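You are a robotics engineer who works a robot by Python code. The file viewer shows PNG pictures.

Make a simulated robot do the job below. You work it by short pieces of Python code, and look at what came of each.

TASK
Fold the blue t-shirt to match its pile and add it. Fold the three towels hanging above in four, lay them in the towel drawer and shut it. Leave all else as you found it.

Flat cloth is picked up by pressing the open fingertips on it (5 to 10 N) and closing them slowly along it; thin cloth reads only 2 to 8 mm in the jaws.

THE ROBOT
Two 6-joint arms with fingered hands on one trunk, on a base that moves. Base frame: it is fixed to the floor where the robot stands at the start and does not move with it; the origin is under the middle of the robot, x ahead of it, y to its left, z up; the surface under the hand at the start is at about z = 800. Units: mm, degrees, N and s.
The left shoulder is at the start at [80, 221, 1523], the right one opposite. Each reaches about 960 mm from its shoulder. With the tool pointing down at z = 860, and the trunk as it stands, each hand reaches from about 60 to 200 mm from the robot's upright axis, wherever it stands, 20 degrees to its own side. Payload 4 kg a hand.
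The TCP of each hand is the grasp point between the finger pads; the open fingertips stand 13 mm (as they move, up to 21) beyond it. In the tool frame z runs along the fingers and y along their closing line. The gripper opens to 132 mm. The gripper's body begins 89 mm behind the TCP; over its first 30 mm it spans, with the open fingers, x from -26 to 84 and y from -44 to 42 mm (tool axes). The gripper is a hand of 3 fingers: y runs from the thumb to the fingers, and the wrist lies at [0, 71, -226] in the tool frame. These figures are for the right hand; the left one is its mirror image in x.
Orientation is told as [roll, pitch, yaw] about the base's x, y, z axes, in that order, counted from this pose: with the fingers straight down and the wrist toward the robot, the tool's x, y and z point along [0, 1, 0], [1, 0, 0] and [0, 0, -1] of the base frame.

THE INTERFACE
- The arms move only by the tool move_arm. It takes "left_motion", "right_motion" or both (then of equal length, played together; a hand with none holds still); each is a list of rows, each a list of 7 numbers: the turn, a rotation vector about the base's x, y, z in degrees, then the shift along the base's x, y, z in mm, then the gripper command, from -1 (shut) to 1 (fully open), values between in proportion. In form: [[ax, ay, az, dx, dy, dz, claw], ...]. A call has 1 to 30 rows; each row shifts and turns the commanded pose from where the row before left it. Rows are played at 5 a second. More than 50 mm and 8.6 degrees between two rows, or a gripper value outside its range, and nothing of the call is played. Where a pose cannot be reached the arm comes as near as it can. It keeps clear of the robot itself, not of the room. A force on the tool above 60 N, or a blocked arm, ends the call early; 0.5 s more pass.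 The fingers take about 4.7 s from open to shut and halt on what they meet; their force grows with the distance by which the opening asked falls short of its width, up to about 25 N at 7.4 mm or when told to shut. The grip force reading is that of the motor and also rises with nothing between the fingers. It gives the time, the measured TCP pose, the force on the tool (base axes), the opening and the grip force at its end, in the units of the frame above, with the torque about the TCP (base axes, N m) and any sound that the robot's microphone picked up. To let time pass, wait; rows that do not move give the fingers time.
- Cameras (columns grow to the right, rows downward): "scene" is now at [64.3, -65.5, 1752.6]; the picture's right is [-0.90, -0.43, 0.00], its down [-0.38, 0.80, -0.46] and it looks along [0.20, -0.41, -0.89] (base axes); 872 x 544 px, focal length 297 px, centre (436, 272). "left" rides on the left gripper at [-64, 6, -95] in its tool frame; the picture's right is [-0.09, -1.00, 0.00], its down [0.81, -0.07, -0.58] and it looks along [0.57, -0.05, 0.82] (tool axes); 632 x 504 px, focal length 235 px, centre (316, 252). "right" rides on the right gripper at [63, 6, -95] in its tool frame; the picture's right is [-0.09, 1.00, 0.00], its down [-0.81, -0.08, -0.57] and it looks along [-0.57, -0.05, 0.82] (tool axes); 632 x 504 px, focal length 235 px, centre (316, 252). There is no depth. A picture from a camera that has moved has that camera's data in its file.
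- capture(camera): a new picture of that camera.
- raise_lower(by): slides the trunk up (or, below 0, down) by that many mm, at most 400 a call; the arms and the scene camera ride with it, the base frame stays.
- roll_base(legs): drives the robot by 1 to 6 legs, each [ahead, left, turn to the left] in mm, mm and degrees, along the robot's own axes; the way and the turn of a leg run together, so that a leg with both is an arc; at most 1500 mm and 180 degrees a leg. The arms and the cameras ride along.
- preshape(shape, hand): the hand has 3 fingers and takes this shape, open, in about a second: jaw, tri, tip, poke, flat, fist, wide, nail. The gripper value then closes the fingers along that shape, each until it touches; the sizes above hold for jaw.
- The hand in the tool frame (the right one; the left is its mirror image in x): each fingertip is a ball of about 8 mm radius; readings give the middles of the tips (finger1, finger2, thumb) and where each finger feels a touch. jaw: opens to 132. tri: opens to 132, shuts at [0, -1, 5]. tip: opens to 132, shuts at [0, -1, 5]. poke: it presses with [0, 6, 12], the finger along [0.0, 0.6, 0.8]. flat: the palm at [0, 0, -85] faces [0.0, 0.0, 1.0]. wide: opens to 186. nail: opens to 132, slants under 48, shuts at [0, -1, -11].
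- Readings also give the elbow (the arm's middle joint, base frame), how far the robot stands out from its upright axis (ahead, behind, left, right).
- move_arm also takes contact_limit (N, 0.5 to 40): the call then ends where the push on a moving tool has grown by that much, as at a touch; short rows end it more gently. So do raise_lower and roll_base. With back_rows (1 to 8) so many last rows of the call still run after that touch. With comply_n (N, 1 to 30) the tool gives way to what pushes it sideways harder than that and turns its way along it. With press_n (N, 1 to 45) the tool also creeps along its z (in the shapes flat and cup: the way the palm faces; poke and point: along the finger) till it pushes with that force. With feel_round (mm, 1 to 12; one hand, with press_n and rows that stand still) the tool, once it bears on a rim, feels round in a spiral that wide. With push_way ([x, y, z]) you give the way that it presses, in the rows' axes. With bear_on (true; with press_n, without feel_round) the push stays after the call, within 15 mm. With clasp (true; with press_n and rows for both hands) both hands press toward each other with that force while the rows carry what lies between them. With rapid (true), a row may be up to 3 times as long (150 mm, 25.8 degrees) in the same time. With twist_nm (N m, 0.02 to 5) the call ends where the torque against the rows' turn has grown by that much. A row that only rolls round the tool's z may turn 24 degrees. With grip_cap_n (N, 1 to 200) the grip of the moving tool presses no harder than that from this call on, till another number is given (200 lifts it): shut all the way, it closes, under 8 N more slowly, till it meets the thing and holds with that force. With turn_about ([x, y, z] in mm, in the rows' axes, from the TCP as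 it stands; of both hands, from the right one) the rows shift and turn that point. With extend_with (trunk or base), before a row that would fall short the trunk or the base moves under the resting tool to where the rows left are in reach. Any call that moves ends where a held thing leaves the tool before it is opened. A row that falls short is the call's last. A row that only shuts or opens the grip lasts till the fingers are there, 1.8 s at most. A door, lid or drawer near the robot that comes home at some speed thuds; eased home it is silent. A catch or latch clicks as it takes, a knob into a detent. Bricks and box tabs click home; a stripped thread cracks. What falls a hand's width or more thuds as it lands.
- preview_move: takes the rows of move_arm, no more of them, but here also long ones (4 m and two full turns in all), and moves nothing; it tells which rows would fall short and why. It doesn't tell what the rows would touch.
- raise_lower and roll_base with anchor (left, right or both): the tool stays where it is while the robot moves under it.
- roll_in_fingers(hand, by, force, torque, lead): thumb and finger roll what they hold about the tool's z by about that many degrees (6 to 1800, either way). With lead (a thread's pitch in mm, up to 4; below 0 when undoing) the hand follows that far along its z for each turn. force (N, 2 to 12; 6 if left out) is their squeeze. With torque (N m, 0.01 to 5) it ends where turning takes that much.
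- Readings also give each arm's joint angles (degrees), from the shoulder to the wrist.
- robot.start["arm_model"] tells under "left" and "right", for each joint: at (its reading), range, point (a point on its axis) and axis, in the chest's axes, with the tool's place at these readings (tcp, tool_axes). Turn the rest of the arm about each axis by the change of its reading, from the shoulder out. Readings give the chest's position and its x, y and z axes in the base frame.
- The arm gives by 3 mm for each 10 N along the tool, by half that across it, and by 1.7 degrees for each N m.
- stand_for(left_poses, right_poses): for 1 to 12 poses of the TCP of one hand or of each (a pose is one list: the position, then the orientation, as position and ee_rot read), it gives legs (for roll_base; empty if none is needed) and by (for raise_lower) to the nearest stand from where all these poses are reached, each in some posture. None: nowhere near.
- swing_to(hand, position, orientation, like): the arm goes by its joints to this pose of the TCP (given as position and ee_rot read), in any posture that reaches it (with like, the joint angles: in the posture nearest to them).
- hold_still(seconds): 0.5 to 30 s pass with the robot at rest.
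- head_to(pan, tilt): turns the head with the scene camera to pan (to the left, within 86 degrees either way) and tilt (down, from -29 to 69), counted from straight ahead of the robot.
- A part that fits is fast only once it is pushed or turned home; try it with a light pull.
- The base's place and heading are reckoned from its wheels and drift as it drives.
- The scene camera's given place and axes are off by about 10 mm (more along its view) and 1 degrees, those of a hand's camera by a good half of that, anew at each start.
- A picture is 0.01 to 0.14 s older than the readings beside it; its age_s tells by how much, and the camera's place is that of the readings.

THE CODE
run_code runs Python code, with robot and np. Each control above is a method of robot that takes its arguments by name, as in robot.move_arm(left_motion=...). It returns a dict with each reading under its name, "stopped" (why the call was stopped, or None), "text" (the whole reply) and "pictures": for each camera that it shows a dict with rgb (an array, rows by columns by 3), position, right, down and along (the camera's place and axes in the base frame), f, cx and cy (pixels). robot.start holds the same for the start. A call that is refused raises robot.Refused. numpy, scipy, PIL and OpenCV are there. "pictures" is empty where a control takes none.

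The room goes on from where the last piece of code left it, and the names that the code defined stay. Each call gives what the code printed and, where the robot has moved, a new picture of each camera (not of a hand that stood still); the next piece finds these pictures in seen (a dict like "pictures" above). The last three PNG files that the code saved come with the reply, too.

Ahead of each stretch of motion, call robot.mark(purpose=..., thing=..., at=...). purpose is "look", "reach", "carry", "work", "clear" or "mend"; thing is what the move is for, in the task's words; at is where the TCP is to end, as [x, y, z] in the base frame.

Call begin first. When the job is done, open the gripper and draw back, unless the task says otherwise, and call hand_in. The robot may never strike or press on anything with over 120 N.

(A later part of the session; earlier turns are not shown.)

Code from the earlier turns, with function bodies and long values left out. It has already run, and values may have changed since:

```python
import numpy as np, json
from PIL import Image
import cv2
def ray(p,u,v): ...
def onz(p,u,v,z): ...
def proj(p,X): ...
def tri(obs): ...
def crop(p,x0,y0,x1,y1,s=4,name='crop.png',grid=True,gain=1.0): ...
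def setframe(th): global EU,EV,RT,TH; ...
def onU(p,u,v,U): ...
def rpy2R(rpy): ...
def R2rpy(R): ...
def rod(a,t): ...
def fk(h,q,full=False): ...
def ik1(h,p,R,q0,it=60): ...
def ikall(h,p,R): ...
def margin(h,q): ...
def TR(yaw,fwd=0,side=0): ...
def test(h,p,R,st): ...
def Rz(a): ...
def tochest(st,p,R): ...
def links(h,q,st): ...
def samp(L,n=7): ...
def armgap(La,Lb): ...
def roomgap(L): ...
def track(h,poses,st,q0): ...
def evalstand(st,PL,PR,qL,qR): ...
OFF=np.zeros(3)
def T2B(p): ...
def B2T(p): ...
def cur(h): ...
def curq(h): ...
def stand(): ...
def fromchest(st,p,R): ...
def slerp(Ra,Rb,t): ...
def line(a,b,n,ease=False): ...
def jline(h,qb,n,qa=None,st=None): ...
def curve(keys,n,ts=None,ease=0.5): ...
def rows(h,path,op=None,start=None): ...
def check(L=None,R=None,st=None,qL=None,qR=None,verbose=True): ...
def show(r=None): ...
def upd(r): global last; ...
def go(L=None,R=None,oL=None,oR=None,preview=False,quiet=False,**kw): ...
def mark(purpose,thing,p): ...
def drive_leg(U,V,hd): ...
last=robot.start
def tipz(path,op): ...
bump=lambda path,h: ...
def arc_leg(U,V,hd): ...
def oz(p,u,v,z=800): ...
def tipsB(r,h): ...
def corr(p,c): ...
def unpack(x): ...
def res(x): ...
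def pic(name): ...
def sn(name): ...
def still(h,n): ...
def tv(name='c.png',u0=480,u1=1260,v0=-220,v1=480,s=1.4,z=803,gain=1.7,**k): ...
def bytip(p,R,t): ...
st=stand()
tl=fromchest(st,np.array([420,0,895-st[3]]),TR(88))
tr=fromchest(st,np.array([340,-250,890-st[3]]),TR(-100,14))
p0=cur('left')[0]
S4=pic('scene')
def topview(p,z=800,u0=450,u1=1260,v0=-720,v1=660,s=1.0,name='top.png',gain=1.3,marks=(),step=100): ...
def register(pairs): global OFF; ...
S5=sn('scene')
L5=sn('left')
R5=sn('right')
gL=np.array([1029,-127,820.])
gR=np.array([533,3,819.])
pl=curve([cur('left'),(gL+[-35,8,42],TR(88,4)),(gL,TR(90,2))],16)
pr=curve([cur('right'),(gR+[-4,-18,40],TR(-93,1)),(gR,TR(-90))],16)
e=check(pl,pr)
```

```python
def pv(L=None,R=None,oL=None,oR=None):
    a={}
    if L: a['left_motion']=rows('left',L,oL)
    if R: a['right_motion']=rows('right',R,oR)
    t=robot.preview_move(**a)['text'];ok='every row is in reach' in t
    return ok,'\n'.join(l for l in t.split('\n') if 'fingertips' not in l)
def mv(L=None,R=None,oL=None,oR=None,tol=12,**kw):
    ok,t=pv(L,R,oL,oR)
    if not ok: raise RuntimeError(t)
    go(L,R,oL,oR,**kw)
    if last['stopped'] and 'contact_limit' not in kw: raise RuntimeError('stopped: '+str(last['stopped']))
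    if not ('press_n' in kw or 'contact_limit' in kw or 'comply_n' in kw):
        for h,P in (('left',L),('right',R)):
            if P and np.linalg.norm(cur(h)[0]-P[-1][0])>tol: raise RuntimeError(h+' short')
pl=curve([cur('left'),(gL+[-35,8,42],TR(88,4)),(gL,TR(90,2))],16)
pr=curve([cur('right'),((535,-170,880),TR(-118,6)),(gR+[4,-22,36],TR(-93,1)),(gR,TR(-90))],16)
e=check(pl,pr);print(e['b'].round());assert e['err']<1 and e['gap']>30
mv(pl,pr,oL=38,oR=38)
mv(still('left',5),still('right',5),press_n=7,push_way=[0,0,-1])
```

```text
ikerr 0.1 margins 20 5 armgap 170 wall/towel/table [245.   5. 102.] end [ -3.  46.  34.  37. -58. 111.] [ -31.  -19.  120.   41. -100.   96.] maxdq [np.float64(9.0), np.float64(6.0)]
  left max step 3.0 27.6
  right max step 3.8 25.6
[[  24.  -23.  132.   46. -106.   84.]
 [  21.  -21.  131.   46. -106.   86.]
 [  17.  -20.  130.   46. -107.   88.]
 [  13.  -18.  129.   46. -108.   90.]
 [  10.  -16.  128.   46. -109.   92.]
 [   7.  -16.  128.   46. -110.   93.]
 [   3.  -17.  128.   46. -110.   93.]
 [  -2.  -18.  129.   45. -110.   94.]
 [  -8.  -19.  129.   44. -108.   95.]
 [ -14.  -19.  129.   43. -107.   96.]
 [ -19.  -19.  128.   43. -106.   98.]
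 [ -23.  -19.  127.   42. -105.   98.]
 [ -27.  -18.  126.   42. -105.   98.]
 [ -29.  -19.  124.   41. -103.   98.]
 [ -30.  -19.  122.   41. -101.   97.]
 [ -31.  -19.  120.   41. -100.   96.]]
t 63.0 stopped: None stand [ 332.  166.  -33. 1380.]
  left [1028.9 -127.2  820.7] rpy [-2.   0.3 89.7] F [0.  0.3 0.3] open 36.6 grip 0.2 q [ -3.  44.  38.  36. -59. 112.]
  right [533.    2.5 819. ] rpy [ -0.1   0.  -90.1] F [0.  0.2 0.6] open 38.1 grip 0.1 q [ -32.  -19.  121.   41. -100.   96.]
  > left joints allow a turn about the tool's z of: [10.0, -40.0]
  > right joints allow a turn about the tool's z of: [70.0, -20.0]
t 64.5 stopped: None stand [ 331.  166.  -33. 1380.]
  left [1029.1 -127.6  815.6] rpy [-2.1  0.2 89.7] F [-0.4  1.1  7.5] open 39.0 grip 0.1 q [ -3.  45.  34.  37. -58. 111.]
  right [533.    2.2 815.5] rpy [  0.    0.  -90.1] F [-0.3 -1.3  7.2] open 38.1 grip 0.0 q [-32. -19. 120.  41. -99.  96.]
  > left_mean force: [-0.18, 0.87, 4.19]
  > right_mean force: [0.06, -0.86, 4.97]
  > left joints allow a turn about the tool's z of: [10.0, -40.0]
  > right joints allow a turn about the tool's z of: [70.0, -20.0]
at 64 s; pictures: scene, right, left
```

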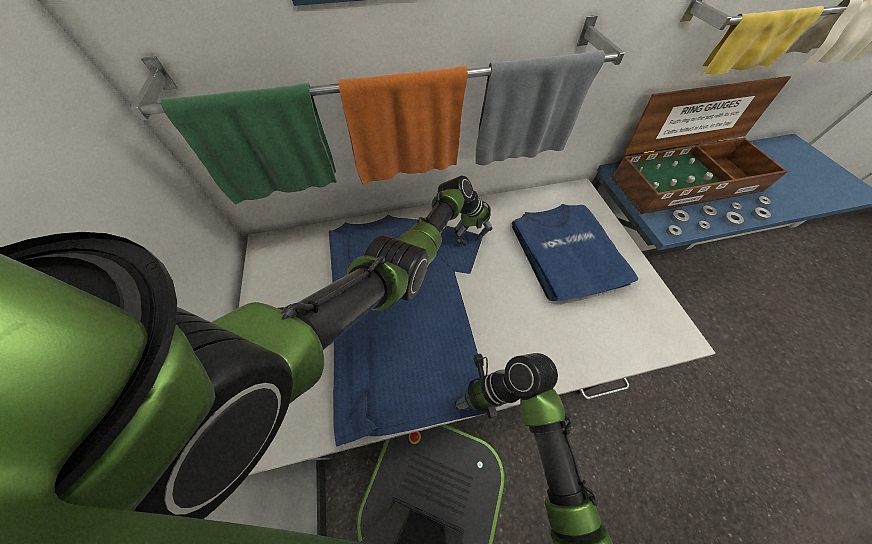

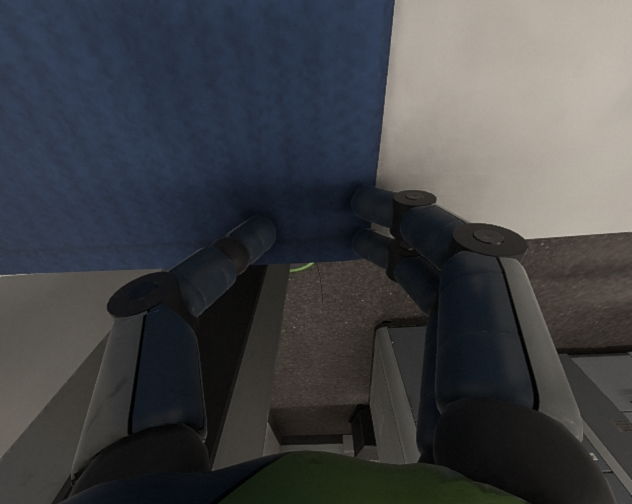

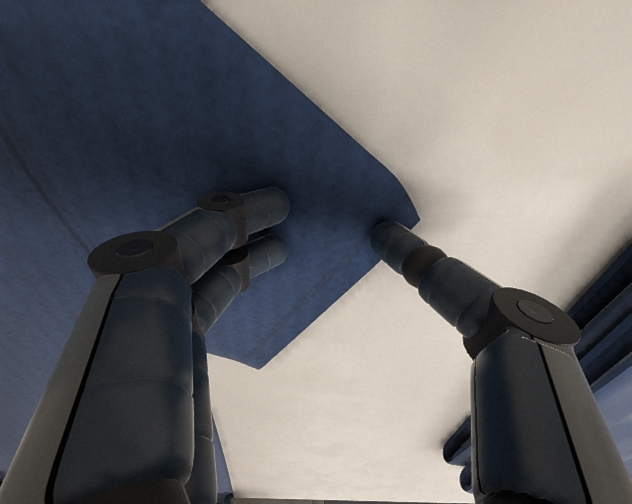

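```python
mark('work','blue t-shirt',gL)
go(still('left',4),still('right',4),oL=0,oR=0,press_n=7,push_way=[0,0,-1])
print(last['left_fingertips'],last['right_fingertips'])
tv(v0=-220,v1=480)
crop(pic('left'),220,110,440,330,4,'a.png',gain=2.2);crop(pic('right'),220,110,440,330,4,'b.png',gain=2.2)
```

```text
t 68.2 stopped: None stand [ 331.  166.  -33. 1380.]
  left [1029.9 -128.3  816.1] rpy [-2.1  0.4 89.7] F [0.8 0.4 7.6] open 0.0 grip 25.1 q [ -3.  45.  34.  37. -58. 111.]
  right [533.    2.5 814.2] rpy [  0.1   0.  -90.1] F [ 0.6 -1.3  7.6] open 1.2 grip 25.0 q [-32. -19. 120.  41. -99.  96.]
  > left_mean force: [0.68, 0.1, 6.88]
  > right_mean force: [0.27, -1.12, 7.03]
  > left joints allow a turn about the tool's z of: [10.0, -40.0]
  > right joints allow a turn about the tool's z of: [70.0, -20.0]
[[-11.8, 5.0, 5.8], [12.0, 6.1, 4.5], [0.4, -5.2, 4.3]] [[12.7, 0.7, 4.5], [-12.4, 1.6, 4.2], [0.2, -13.0, 2.7]]
at 68 s; pictures: scene, right, left, c.png, a.png, b.png
```

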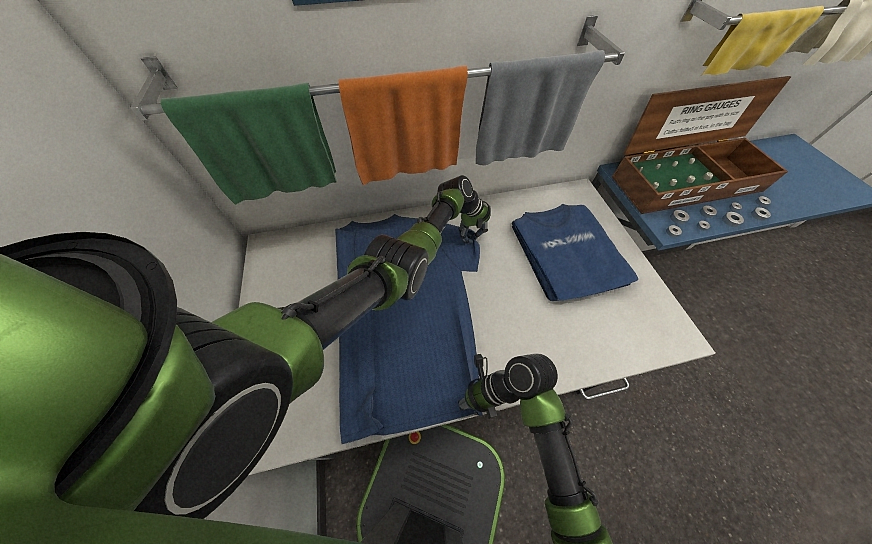

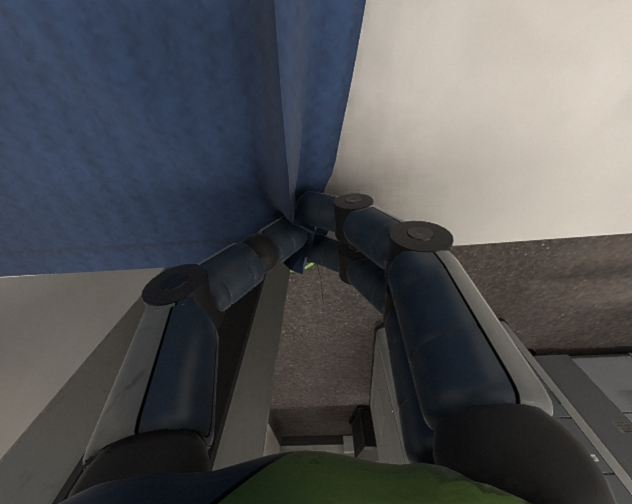

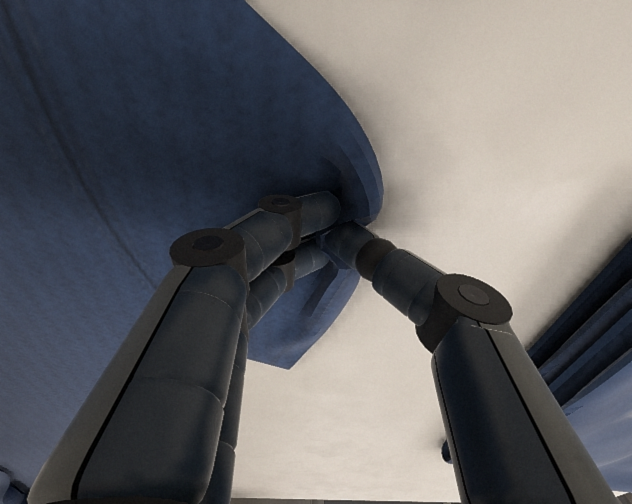

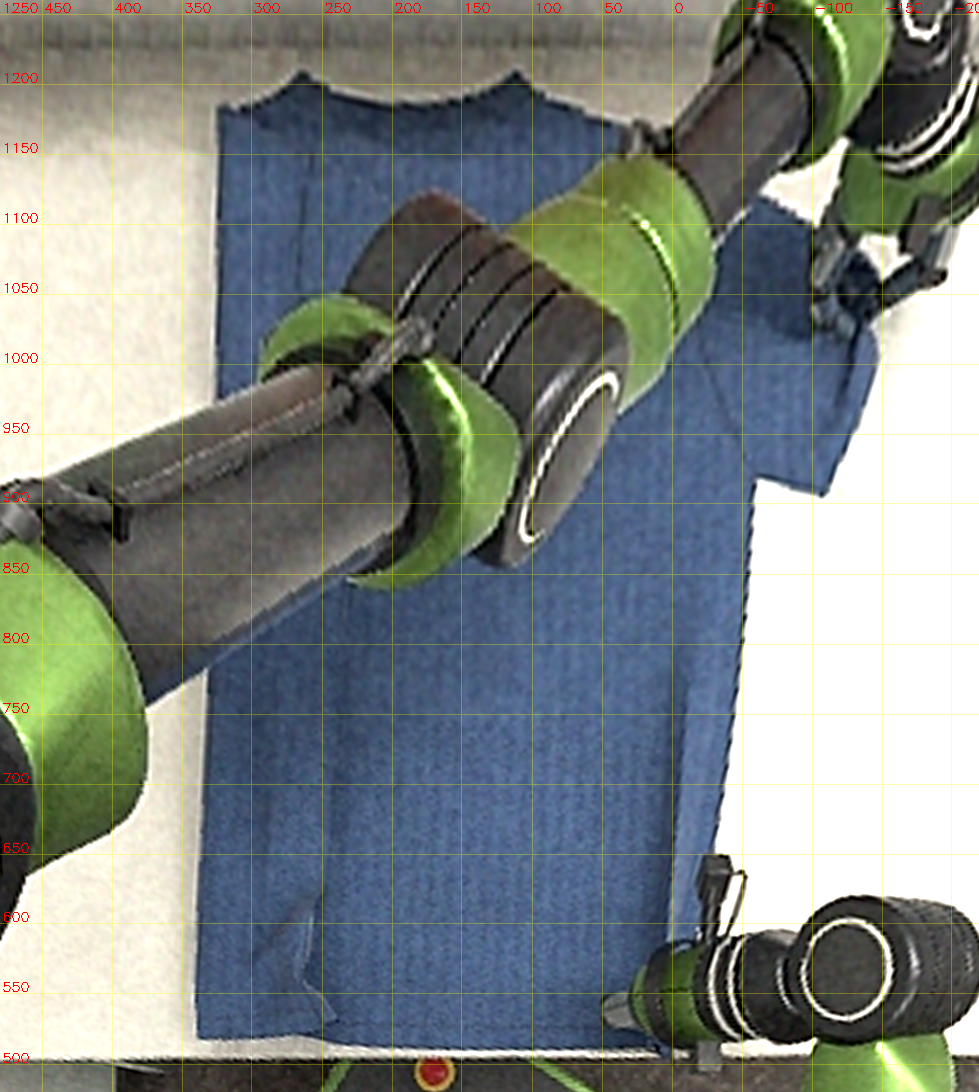

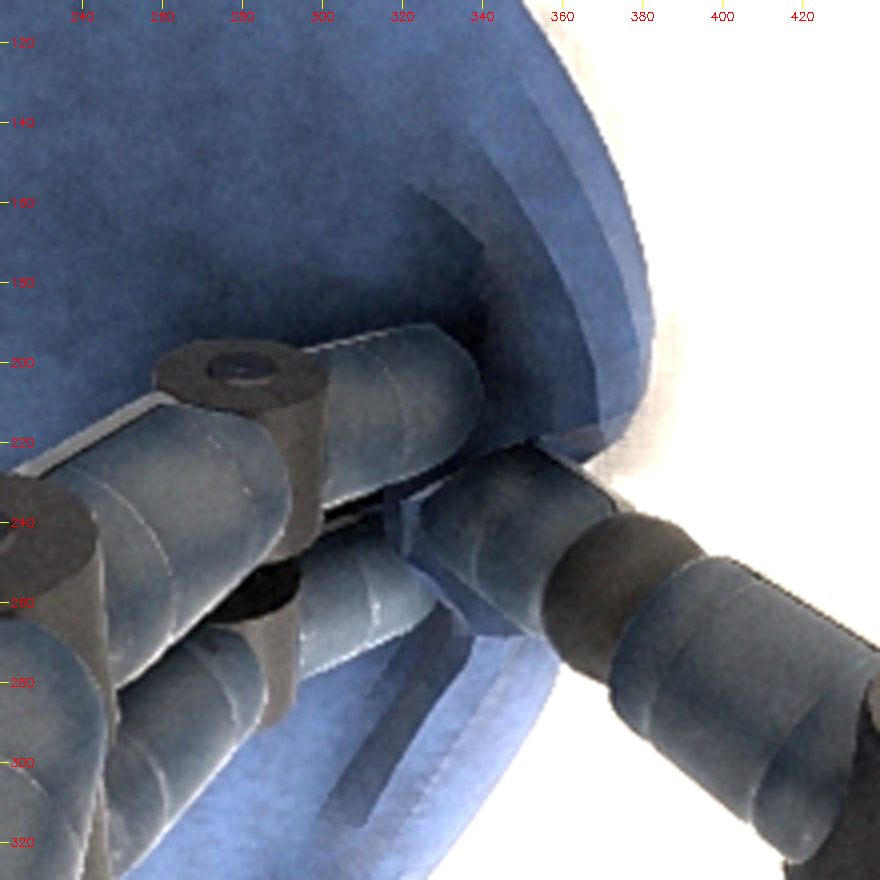

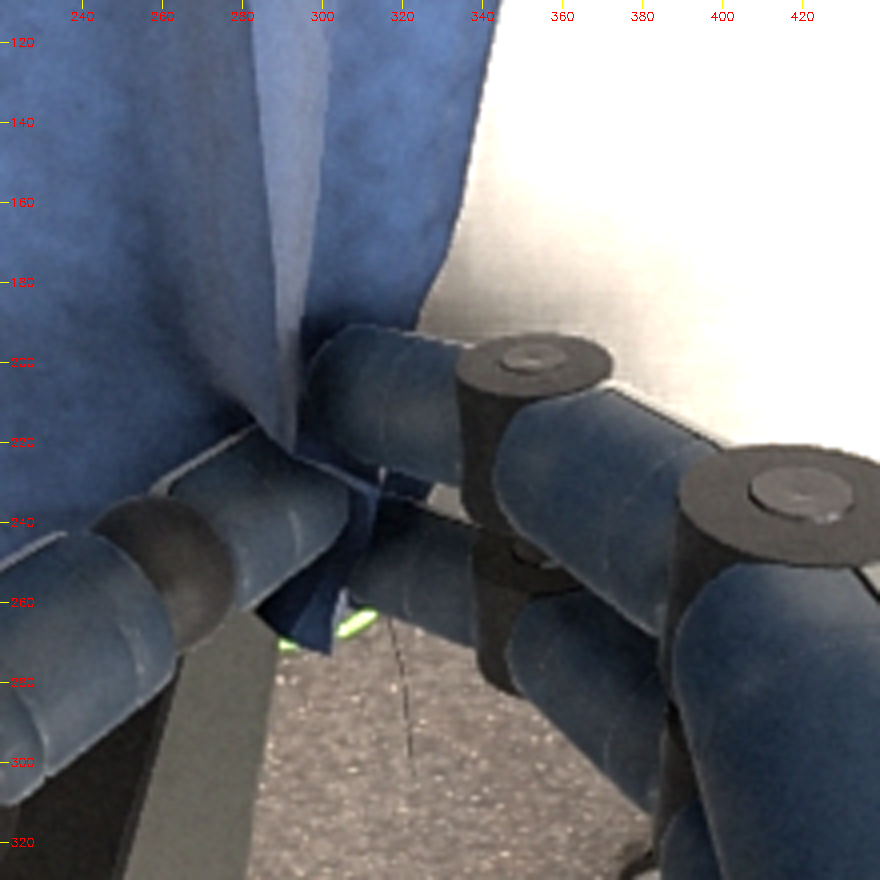

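```python
kl=[cur('left'),((1030,-108,845),TR(90,8,-2)),((1030,-35,912),TR(90,24,-9)),((1030,58,978),TR(90,38,-20)),((1031,155,918),TR(90,23,-34)),((1033,243,846),TR(90,8,-48))]
kr=[cur('right'),((533,5,824),TR(-90,2,-3)),((533,26,846),TR(-90,5,-10)),((533,68,872),TR(-90,8,-22)),((533,104,866),TR(-90,10,-36)),((533,130,846),TR(-90,10,-48))]
ts=[0,3,9,16,23,30]
pl=curve(kl,30,ts=ts,ease=.4);pr=curve(kr,30,ts=ts,ease=.4)
e=check(pl,pr);assert e['err']<1 and e['gap']>30
mark('work','blue t-shirt',pl[-1][0])
mv(pl,pr);tv(v0=-220,v1=480)
```

```text
ikerr 0.2 margins 12 11 armgap 59 wall/towel/table [113.   8.  86.] end [  50.   24.   53.   85. -103.   70.] [ -88.   -0.  103.  -12. -104.  139.] maxdq [np.float64(6.0), np.float64(4.0)]
  left max step 3.4 21.3
  right max step 2.4 9.5
t 75.4 stopped: None stand [ 333.  168.  -33. 1380.]
  left [1032.8  243.8  842.3] rpy [-9.9 47.4 85.9] F [0.5 1.7 2.8] open 0.0 grip 25.1 q [  50.   24.   54.   85. -102.   70.]
  right [533.2 130.8 843.3] rpy [ 12.5 -47.7 -95.1] F [-1.  -4.3  4.5] open 1.2 grip 24.8 q [ -88.   -0.  103.  -12. -104.  139.]
  > left joints allow a turn about the tool's z of: [20.0, -90.0]
  > right joints allow a turn about the tool's z of: [30.0, -20.0]
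at 76 s; pictures: scene, right, left, c.png
```

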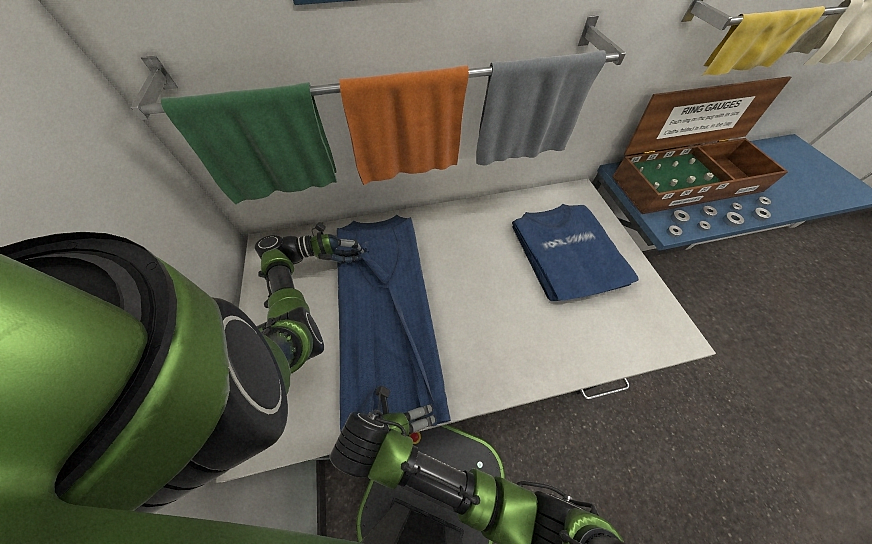

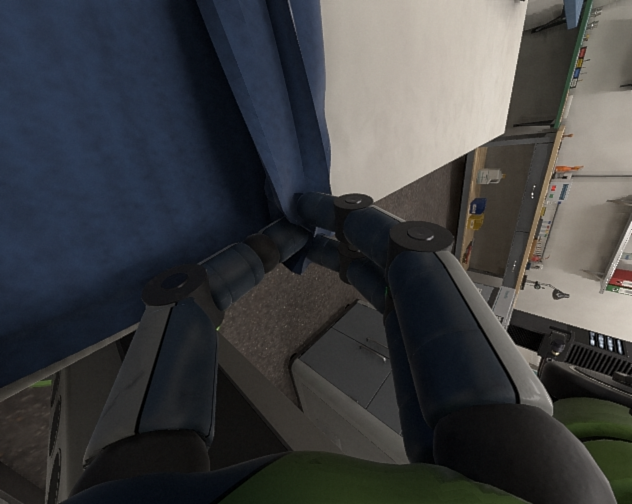

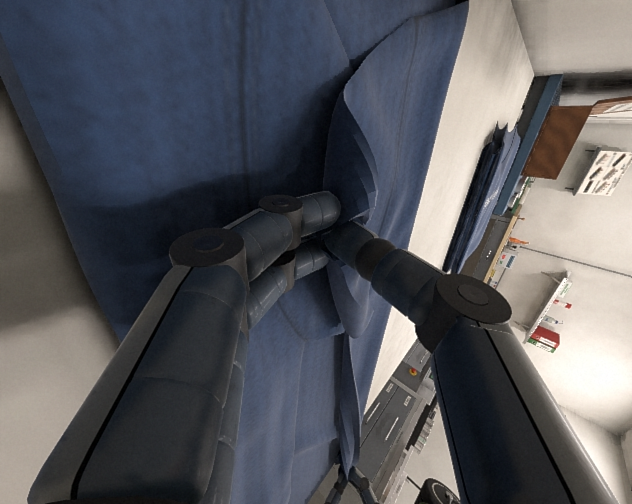

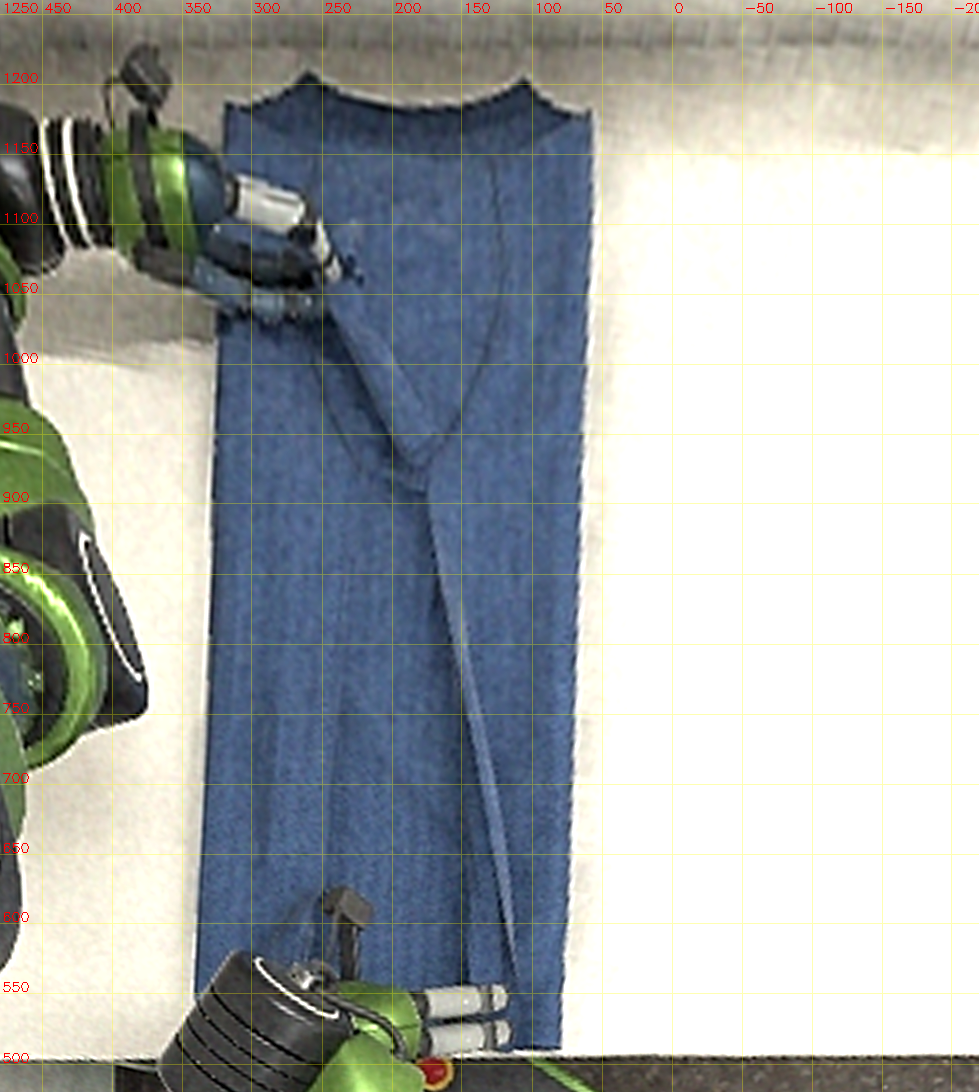

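```python
RL=cur('left')[1];RR=cur('right')[1];a=cur('left')[0];b=cur('right')[0]
pl=curve([cur('left'),(a+[0,3,2],RL),(a+[0,22,6],TR(90,8,-42)),(a+[-2,58,22],TR(90,8,-30))],11,ts=[0,4,8,11],ease=0)
pr=curve([cur('right'),(b+[0,3,2],RR),(b+[0,22,6],TR(-90,10,-42)),(b+[0,52,22],TR(-90,10,-30))],11,ts=[0,4,8,11],ease=0)
e=check(pl,pr);assert e['err']<1 and e['gap']>30
o=list(np.linspace(10,40,6))+[40]*5
mark('clear','blue t-shirt',pl[-1][0])
mv(pl,pr,oL=o,oR=o);tv(v0=-220,v1=480)
```

```text
ikerr 0.1 margins 11 11 armgap 76 wall/towel/table [95. 31. 84.] end [  52.   21.   72.   70. -104.   80.] [-87.  -1. 112.  -1. -98. 140.] maxdq [np.float64(4.0), np.float64(3.0)]
  left max step 4.0 16.1
  right max step 4.0 13.7
t 79.9 stopped: None stand [ 332.  168.  -33. 1380.]
  left [1031.   302.   864.3] rpy [-8.8 30.  87.5] F [0.9 0.9 2.3] open 40.5 grip 0.0 q [  52.   21.   72.   71. -104.   80.]
  right [532.  181.5 865. ] rpy [ 10.9 -29.9 -93.1] F [-0.5 -2.7  2.5] open 39.6 grip 0.0 q [-87.  -1. 112.  -1. -98. 140.]
  > left joints allow a turn about the tool's z of: [20.0, -90.0]
  > right joints allow a turn about the tool's z of: [30.0, -30.0]
at 80 s; pictures: scene, right, left, c.png
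```

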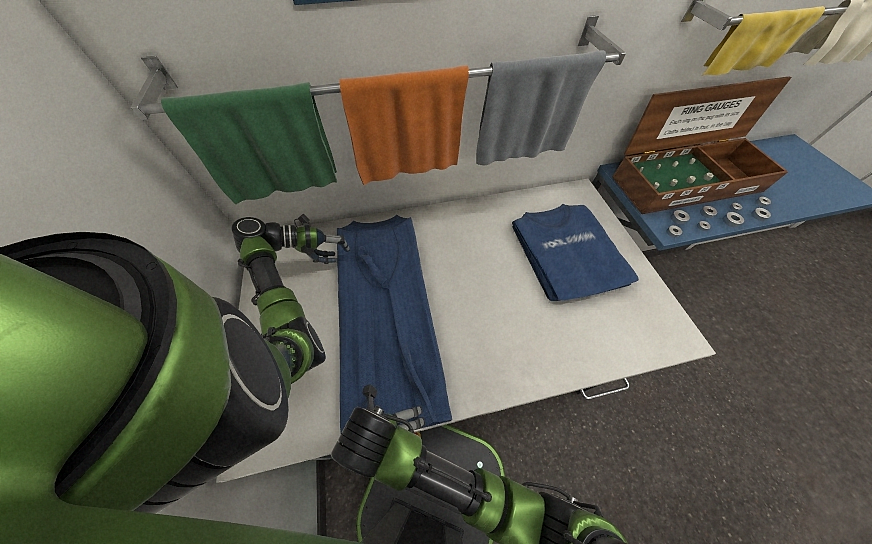

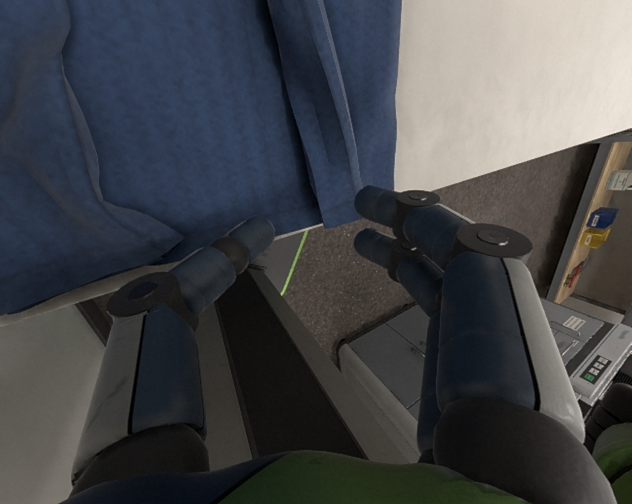

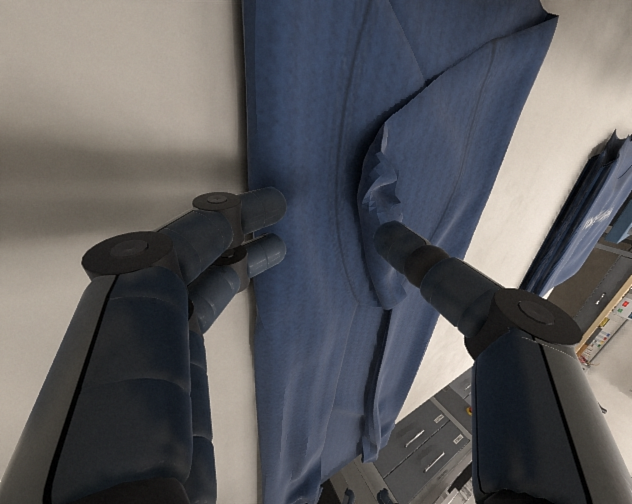

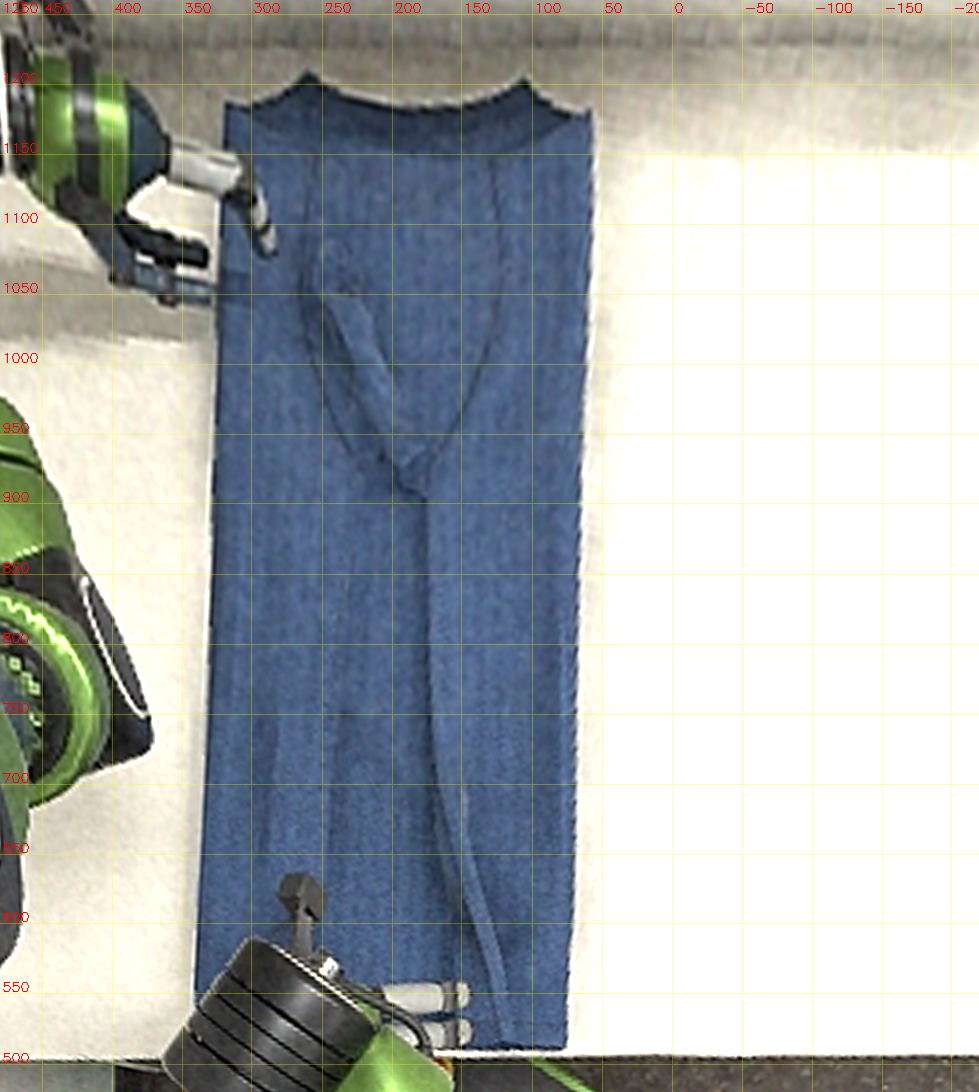

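```python
ST3=(378,190,0,1300)
gL=np.array([1152,301,822.]);gR=np.array([1147,78,822.])
for nm,p,R,h,q0 in [('L',gL,TR(-172),'left',[-10,50,30,-15,-50,-160]),('R',gR,TR(168),'right',[-10,50,30,-15,-50,-160])]:
    q,e=ik1(h,*tochest(ST3,p,R),q0);print(nm,q,e,roomgap(links(h,q,ST3)).round())
qL,e1=ik1('left',*tochest(ST3,(930,301,865),TR(-172,8)),[-10,20,90,-15,-60,-160]);qR,e2=ik1('right',*tochest(ST3,(930,78,865),TR(168,8)),[-10,20,90,-15,-60,-160]);print(qL,e1,qR,e2)
for U in (120,80):
  st=(U,190,0,1300)
  for p,lean in (((1000,303,965),20),((960,303,1005),20),((850,306,1120),25),((700,310,985),30),((545,316,845),30),((450,316,825),0)):
    q,e=ik1('left',*tochest(st,p,TR(-172,lean)),qL);print(U,p,q.round(),round(e))
Lc=sn('left');crop(Lc,320,80,460,330,4,'a.png',gain=2.2)
for z in (812,820): print([oz(Lc,*q,z).round() for q in [(386,122),(398,180),(403,215),(360,185),(363,240),(385,306),(407,290)]])
```

```text
L [ -10.9   45.7   47.4  -14.6  -55.7 -156.9] 0.03529971100614534 [144. -31. 105.]
R [ -11.1   44.7   49.2  -17.3  -57.6 -152.4] 0.020821067402416852 [477. -31. 105.]
[ -17.9    6.7  114.7  -18.7  -77.  -157. ] 0.0010881016665035142 [ -18.     6.9  114.4  -21.1  -78.1 -153.2] 0.0010290931019464717
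120 (1000, 303, 965) [ -10.   55.   47.  -20.  -45. -154.] 0
120 (960, 303, 1005) [ -11.   49.   67.  -17.  -58. -159.] 0
120 (850, 306, 1120) [ -13.   41.  103.  -17.  -80. -165.] 0
120 (700, 310, 985) [ -19.    6.  128.  -24.  -69. -158.] 0
120 (545, 316, 845) [ -31.  -27.  133.  -46.  -51. -128.] 0
120 (450, 316, 825) [ -30.  -24.  138.  -24.  -82. -146.] 0
80 (1000, 303, 965) [ -10.   74.    8.  -31.  -26. -141.] 4
80 (960, 303, 1005) [ -10.   56.   51.  -18.  -50. -157.] 0
80 (850, 306, 1120) [ -12.   45.   94.  -17.  -76. -164.] 0
80 (700, 310, 985) [ -17.   11.  122.  -23.  -66. -158.] 0
80 (545, 316, 845) [ -26.  -21.  129.  -41.  -49. -134.] 0
80 (450, 316, 825) [ -25.  -17.  134.  -21.  -82. -150.] 0
[array([1081.,  229.,  812.]), array([1042.,  205.,  812.]), array([1012.,  188.,  812.]), array([1041.,  243.,  812.]), array([995., 231., 812.]), array([906., 181., 812.]), array([917., 149., 812.])]
[array([1081.,  237.,  820.]), array([1044.,  214.,  820.]), array([1015.,  199.,  820.]), array([1043.,  250.,  820.]), array([1000.,  239.,  820.]), array([916., 192., 820.]), array([927., 162., 820.])]
at 80 s; pictures: a.png
```

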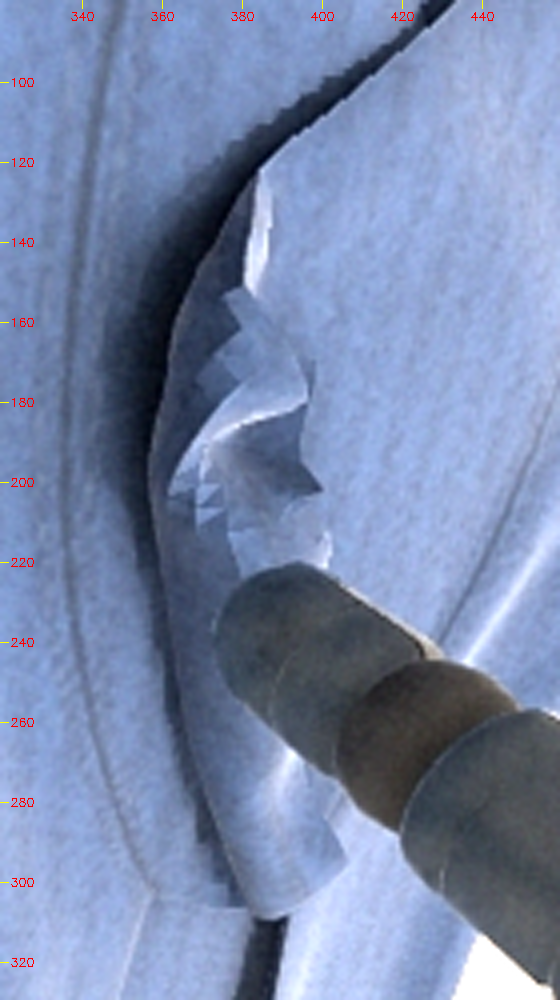

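```python
tt=(0,-28,5);RL=TR(90,8,8)
kl=[cur('left'),bytip((1026,215,858),TR(90,8,-8),tt),bytip((1025,196,838),TR(90,8,5),tt),bytip((1026,200,820),RL,tt),bytip((1031,245,819),RL,tt),bytip((1037,298,819),RL,tt),bytip((1010,322,865),TR(88,12,4),tt)]
pl=curve(kl,26,ts=[0,6,9,12,16,22,26],ease=.15)
st=stand()
qmid=np.array([-22,-8,118,28,-84,15.])
p1=line(cur('right'),((545,140,895),TR(-84,16,-18)),5,ease=False)
q1=track('right',p1,st,curq('right'))[0][-1]
pr=p1+jline('right',qmid,21,qa=q1)
print(np.array([p for p,R in pr]).round()[::2],tipz(pr,40),tipz(pl,40))
e=check(pl,pr);assert e['err']<1 and e['gap']>30
mark('work','blue t-shirt',pl[-1][0])
mv(pl,pr);tv(v0=-220,v1=480)
```

```text
[[535. 173. 871.]
 [540. 157. 883.]
 [545. 140. 895.]
 [568. 130. 895.]
 [595. 117. 895.]
 [626. 100. 896.]
 [657.  80. 899.]
 [687.  56. 903.]
 [713.  31. 909.]
 [735.   4. 916.]
 [752. -22. 924.]
 [764. -47. 932.]
 [771. -68. 938.]] 845.6219504040857 811.0
ikerr 0.2 margins 11 18 armgap 68 wall/towel/table [113.  18. 108.] end [  45.   13.   96.   38. -104.   83.] [-22.  -8. 118.  28. -84.  15.] maxdq [np.float64(5.0), np.float64(6.0)]
  left max step 4.5 16.5
  right max step 3.6 19.0
t 85.5 stopped: None stand [ 332.  167.  -33. 1380.]
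  left [1008.8  348.9  872.5] rpy [-11.9  -4.7  88.3] F [ 0.9 -0.5 -0.4] open 40.2 grip 0.0 q [  45.   13.   97.   38. -104.   83.]
  right [773.5 -77.  941. ] rpy [ 52.6 -47.2 -60.2] F [ 0.9 -3.6  3. ] open 39.6 grip 0.0 q [-22.  -8. 118.  28. -84.  15.]
  > left joints allow a turn about the tool's z of: [20.0, -90.0]
  > right joints allow a turn about the tool's z of: [140.0, -200.0]
at 86 s; pictures: scene, right, left, c.png
```

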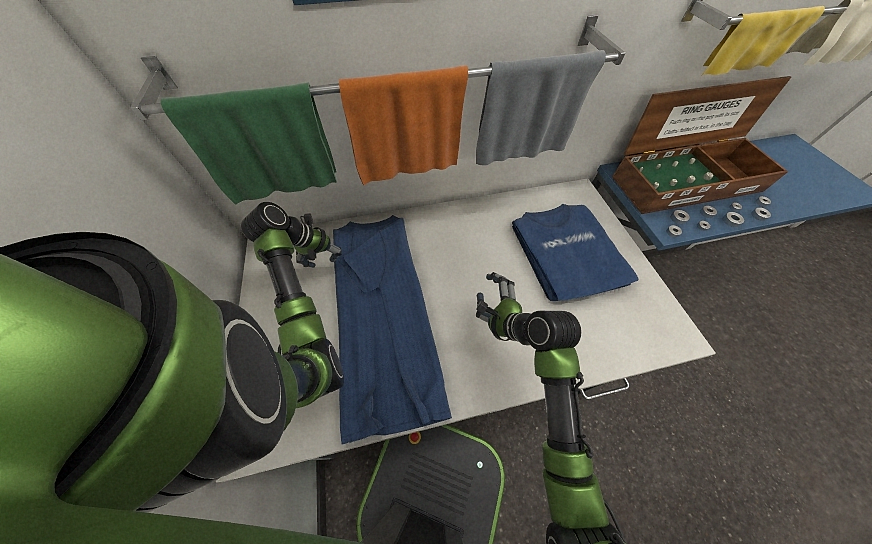

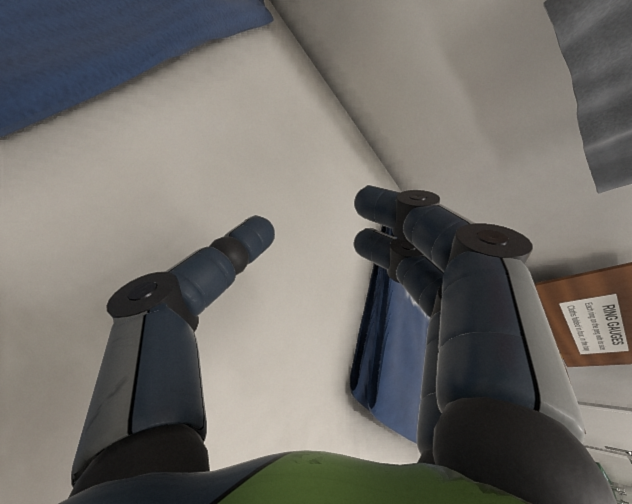

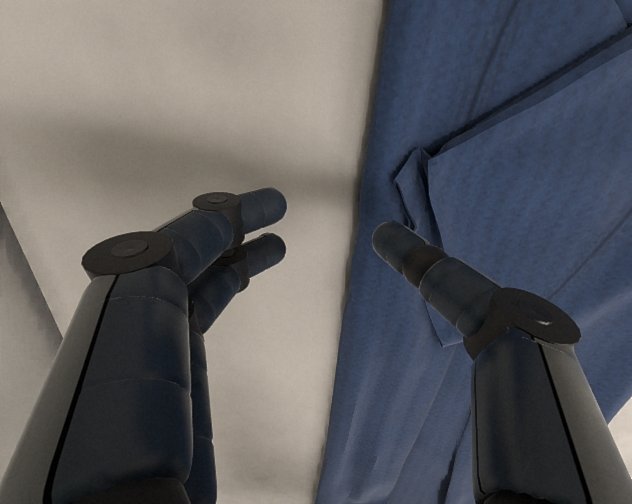

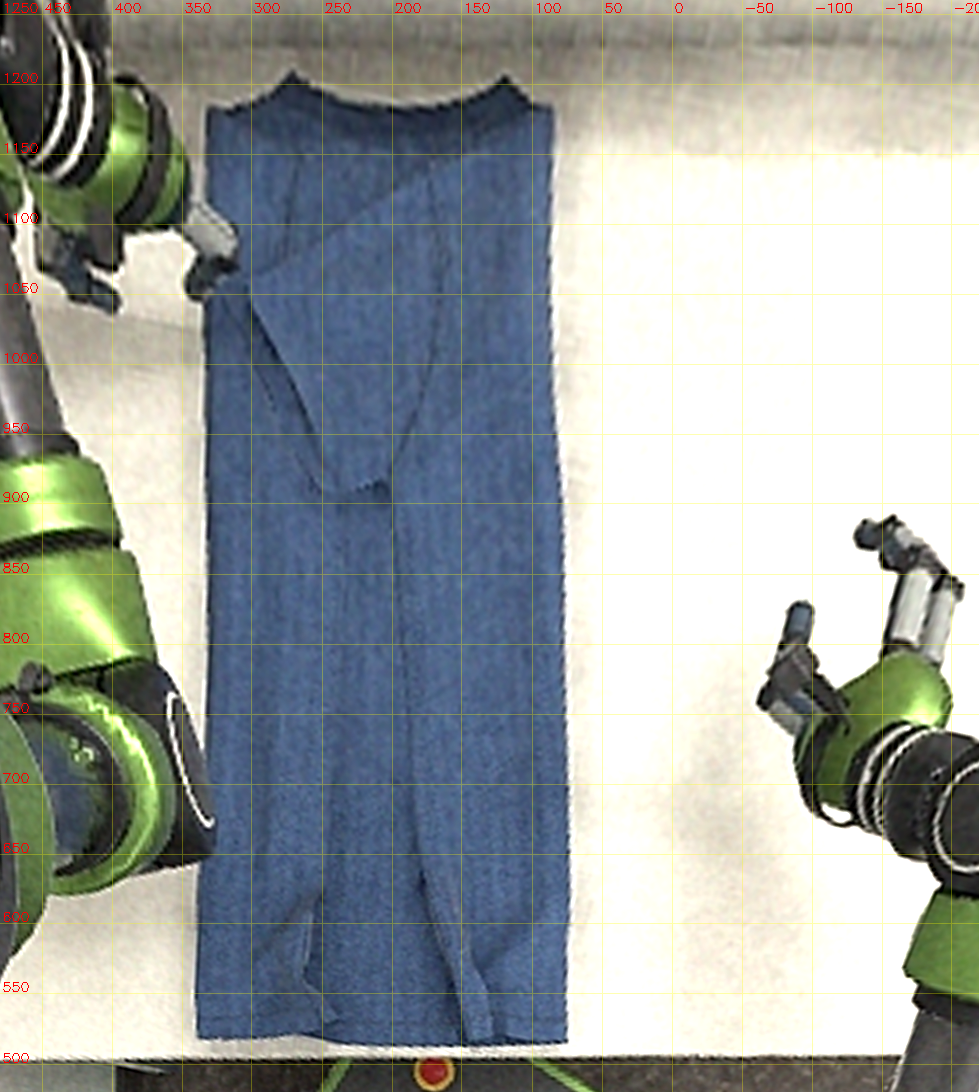

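```python
qL,e1=ik1('left',*tochest(ST3,(930,400,880),TR(-165,10)),qL);qR,e2=ik1('right',*tochest(ST3,(930,95,880),TR(168,10)),qR);print(qL,qR)
n=38
pl=jline('left',qL,n);pr=jline('right',qR,n)
print(np.array([np.r_[a[0],b[0]] for a,b in zip(pl,pr)]).round()[::3],tipz(pl,40),tipz(pr,40))
e=check(pl,pr);assert e['err']<1 and e['gap']>30 and e['room'][1]>0
mark('reach','blue t-shirt',(1152,310,820))
mv(pl[:19],pr[:19],oL=38,oR=38,quiet=True);mv(pl[19:],pr[19:])
upd(robot.roll_base(legs=[arc_leg(376,203,0)]))
upd(robot.raise_lower(by=1302-stand()[3]));upd(robot.head_to(pan=-8,tilt=52));show()
tv(v0=-700,v1=660,s=1.0)
```

```text
[  -4.7    4.2  119.9  -13.6  -76.3 -162. ] [ -20.7    7.5  115.8  -23.4  -78.9 -151.4]
[[1016.  347.  876.  776.  -75.  947.]
 [1043.  328.  888.  785.  -74.  958.]
 [1069.  297.  906.  793.  -71.  968.]
 [1088.  253.  930.  799.  -68.  976.]
 [1092.  198.  956.  801.  -65.  979.]
 [1078.  138.  976.  800.  -65.  978.]
 [1048.   83.  987.  796.  -70.  971.]
 [1008.   42.  986.  790.  -83.  963.]
 [ 967.   19.  977.  781. -102.  955.]
 [ 936.   13.  965.  772. -127.  949.]
 [ 917.   18.  956.  762. -155.  948.]
 [ 909.   29.  954.  753. -182.  952.]
 [ 908.   39.  958.  745. -207.  958.]] 860.514074913314 915.6374057767144
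ikerr 0.2 margins 10 21 armgap 152 wall/towel/table [172.  26. 147.] end [  -5.    4.  120.  -14.  -76. -162.] [ -21.    7.  116.  -23.  -79. -151.] maxdq [np.float64(8.0), np.float64(5.0)]
  left max step 9.3 21.8
  right max step 5.8 9.9
Traceback (most recent call last):
  File "code36", line 8, in <module>
    mv(pl[:19],pr[:19],oL=38,oR=38,quiet=True);mv(pl[19:],pr[19:])
    ~~^^^^^^^^^^^^^^^^^^^^^^^^^^^^^^^^^^^^^^^^
  File "code30", line 11, in mv
    go(L,R,oL,oR,**kw)
    ~~^^^^^^^^^^^^^^^^
  File "code7", line 69, in go
    upd(robot.move_arm(**a,**kw))
        ~~~~~~~~~~~~~~^^^^^^^^^^
Refused: row 13 steps farther than a row can; nothing moved
at 86 s; pictures: scene
```

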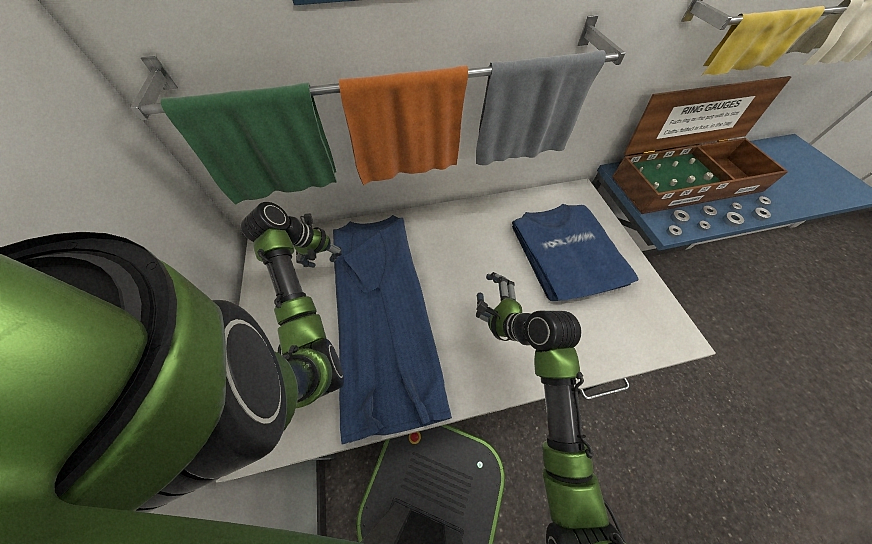

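```python
n=44
pl=jline('left',qL,n);pr=jline('right',qR,n)
e=check(pl,pr);assert e['err']<1 and e['gap']>30 and e['room'][1]>0
mv(pl[:22],pr[:22],oL=38,oR=38,quiet=True);mv(pl[22:],pr[22:])
upd(robot.roll_base(legs=[arc_leg(376,203,0)]))
upd(robot.raise_lower(by=1302-stand()[3]));upd(robot.head_to(pan=-8,tilt=52));show()
tv(v0=-700,v1=660,s=1.0)
```

```text
ikerr 0.2 margins 10 21 armgap 152 wall/towel/table [171.  26. 147.] end [  -5.    4.  120.  -14.  -76. -162.] [ -21.    7.  116.  -23.  -79. -151.] maxdq [np.float64(7.0), np.float64(5.0)]
  left max step 8.0 18.9
  right max step 5.0 8.6
t 96.1 stopped: None stand [ 332.  166.  -33. 1380.]
  left [909.2  42.  960.3] rpy [  2.9   9.4 162.2] F [1.  0.  0.7] open 38.1 grip 0.0 q [  -4.    4.  121.  -13.  -77. -162.]
  right [ 742.3 -213.7  960.1] rpy [ -1.9   9.6 134.8] F [ 0.2 -0.2  1.3] open 38.1 grip 0.0 q [ -21.    7.  116.  -24.  -80. -151.]
  > left joints allow a turn about the tool's z of: [0.0, -70.0]
  > right joints allow a turn about the tool's z of: [60.0, -20.0]
t 101.2 stopped: None stand [ 378.  208.   -1. 1302.]
  left [933.  410.6 882.1] rpy [   3.     9.4 -165.7] F [0.3 0.2 1.4] open 38.1 grip 0.0 q [  -4.    4.  121.  -13.  -77. -162.]
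  right [927.6 104.7 881.8] rpy [ -1.9   9.6 167. ] F [ 0.2 -0.7  0.7] open 38.1 grip 0.0 q [ -21.    7.  116.  -24.  -80. -151.]
at 101 s; pictures: scene, right, left, c.png
```

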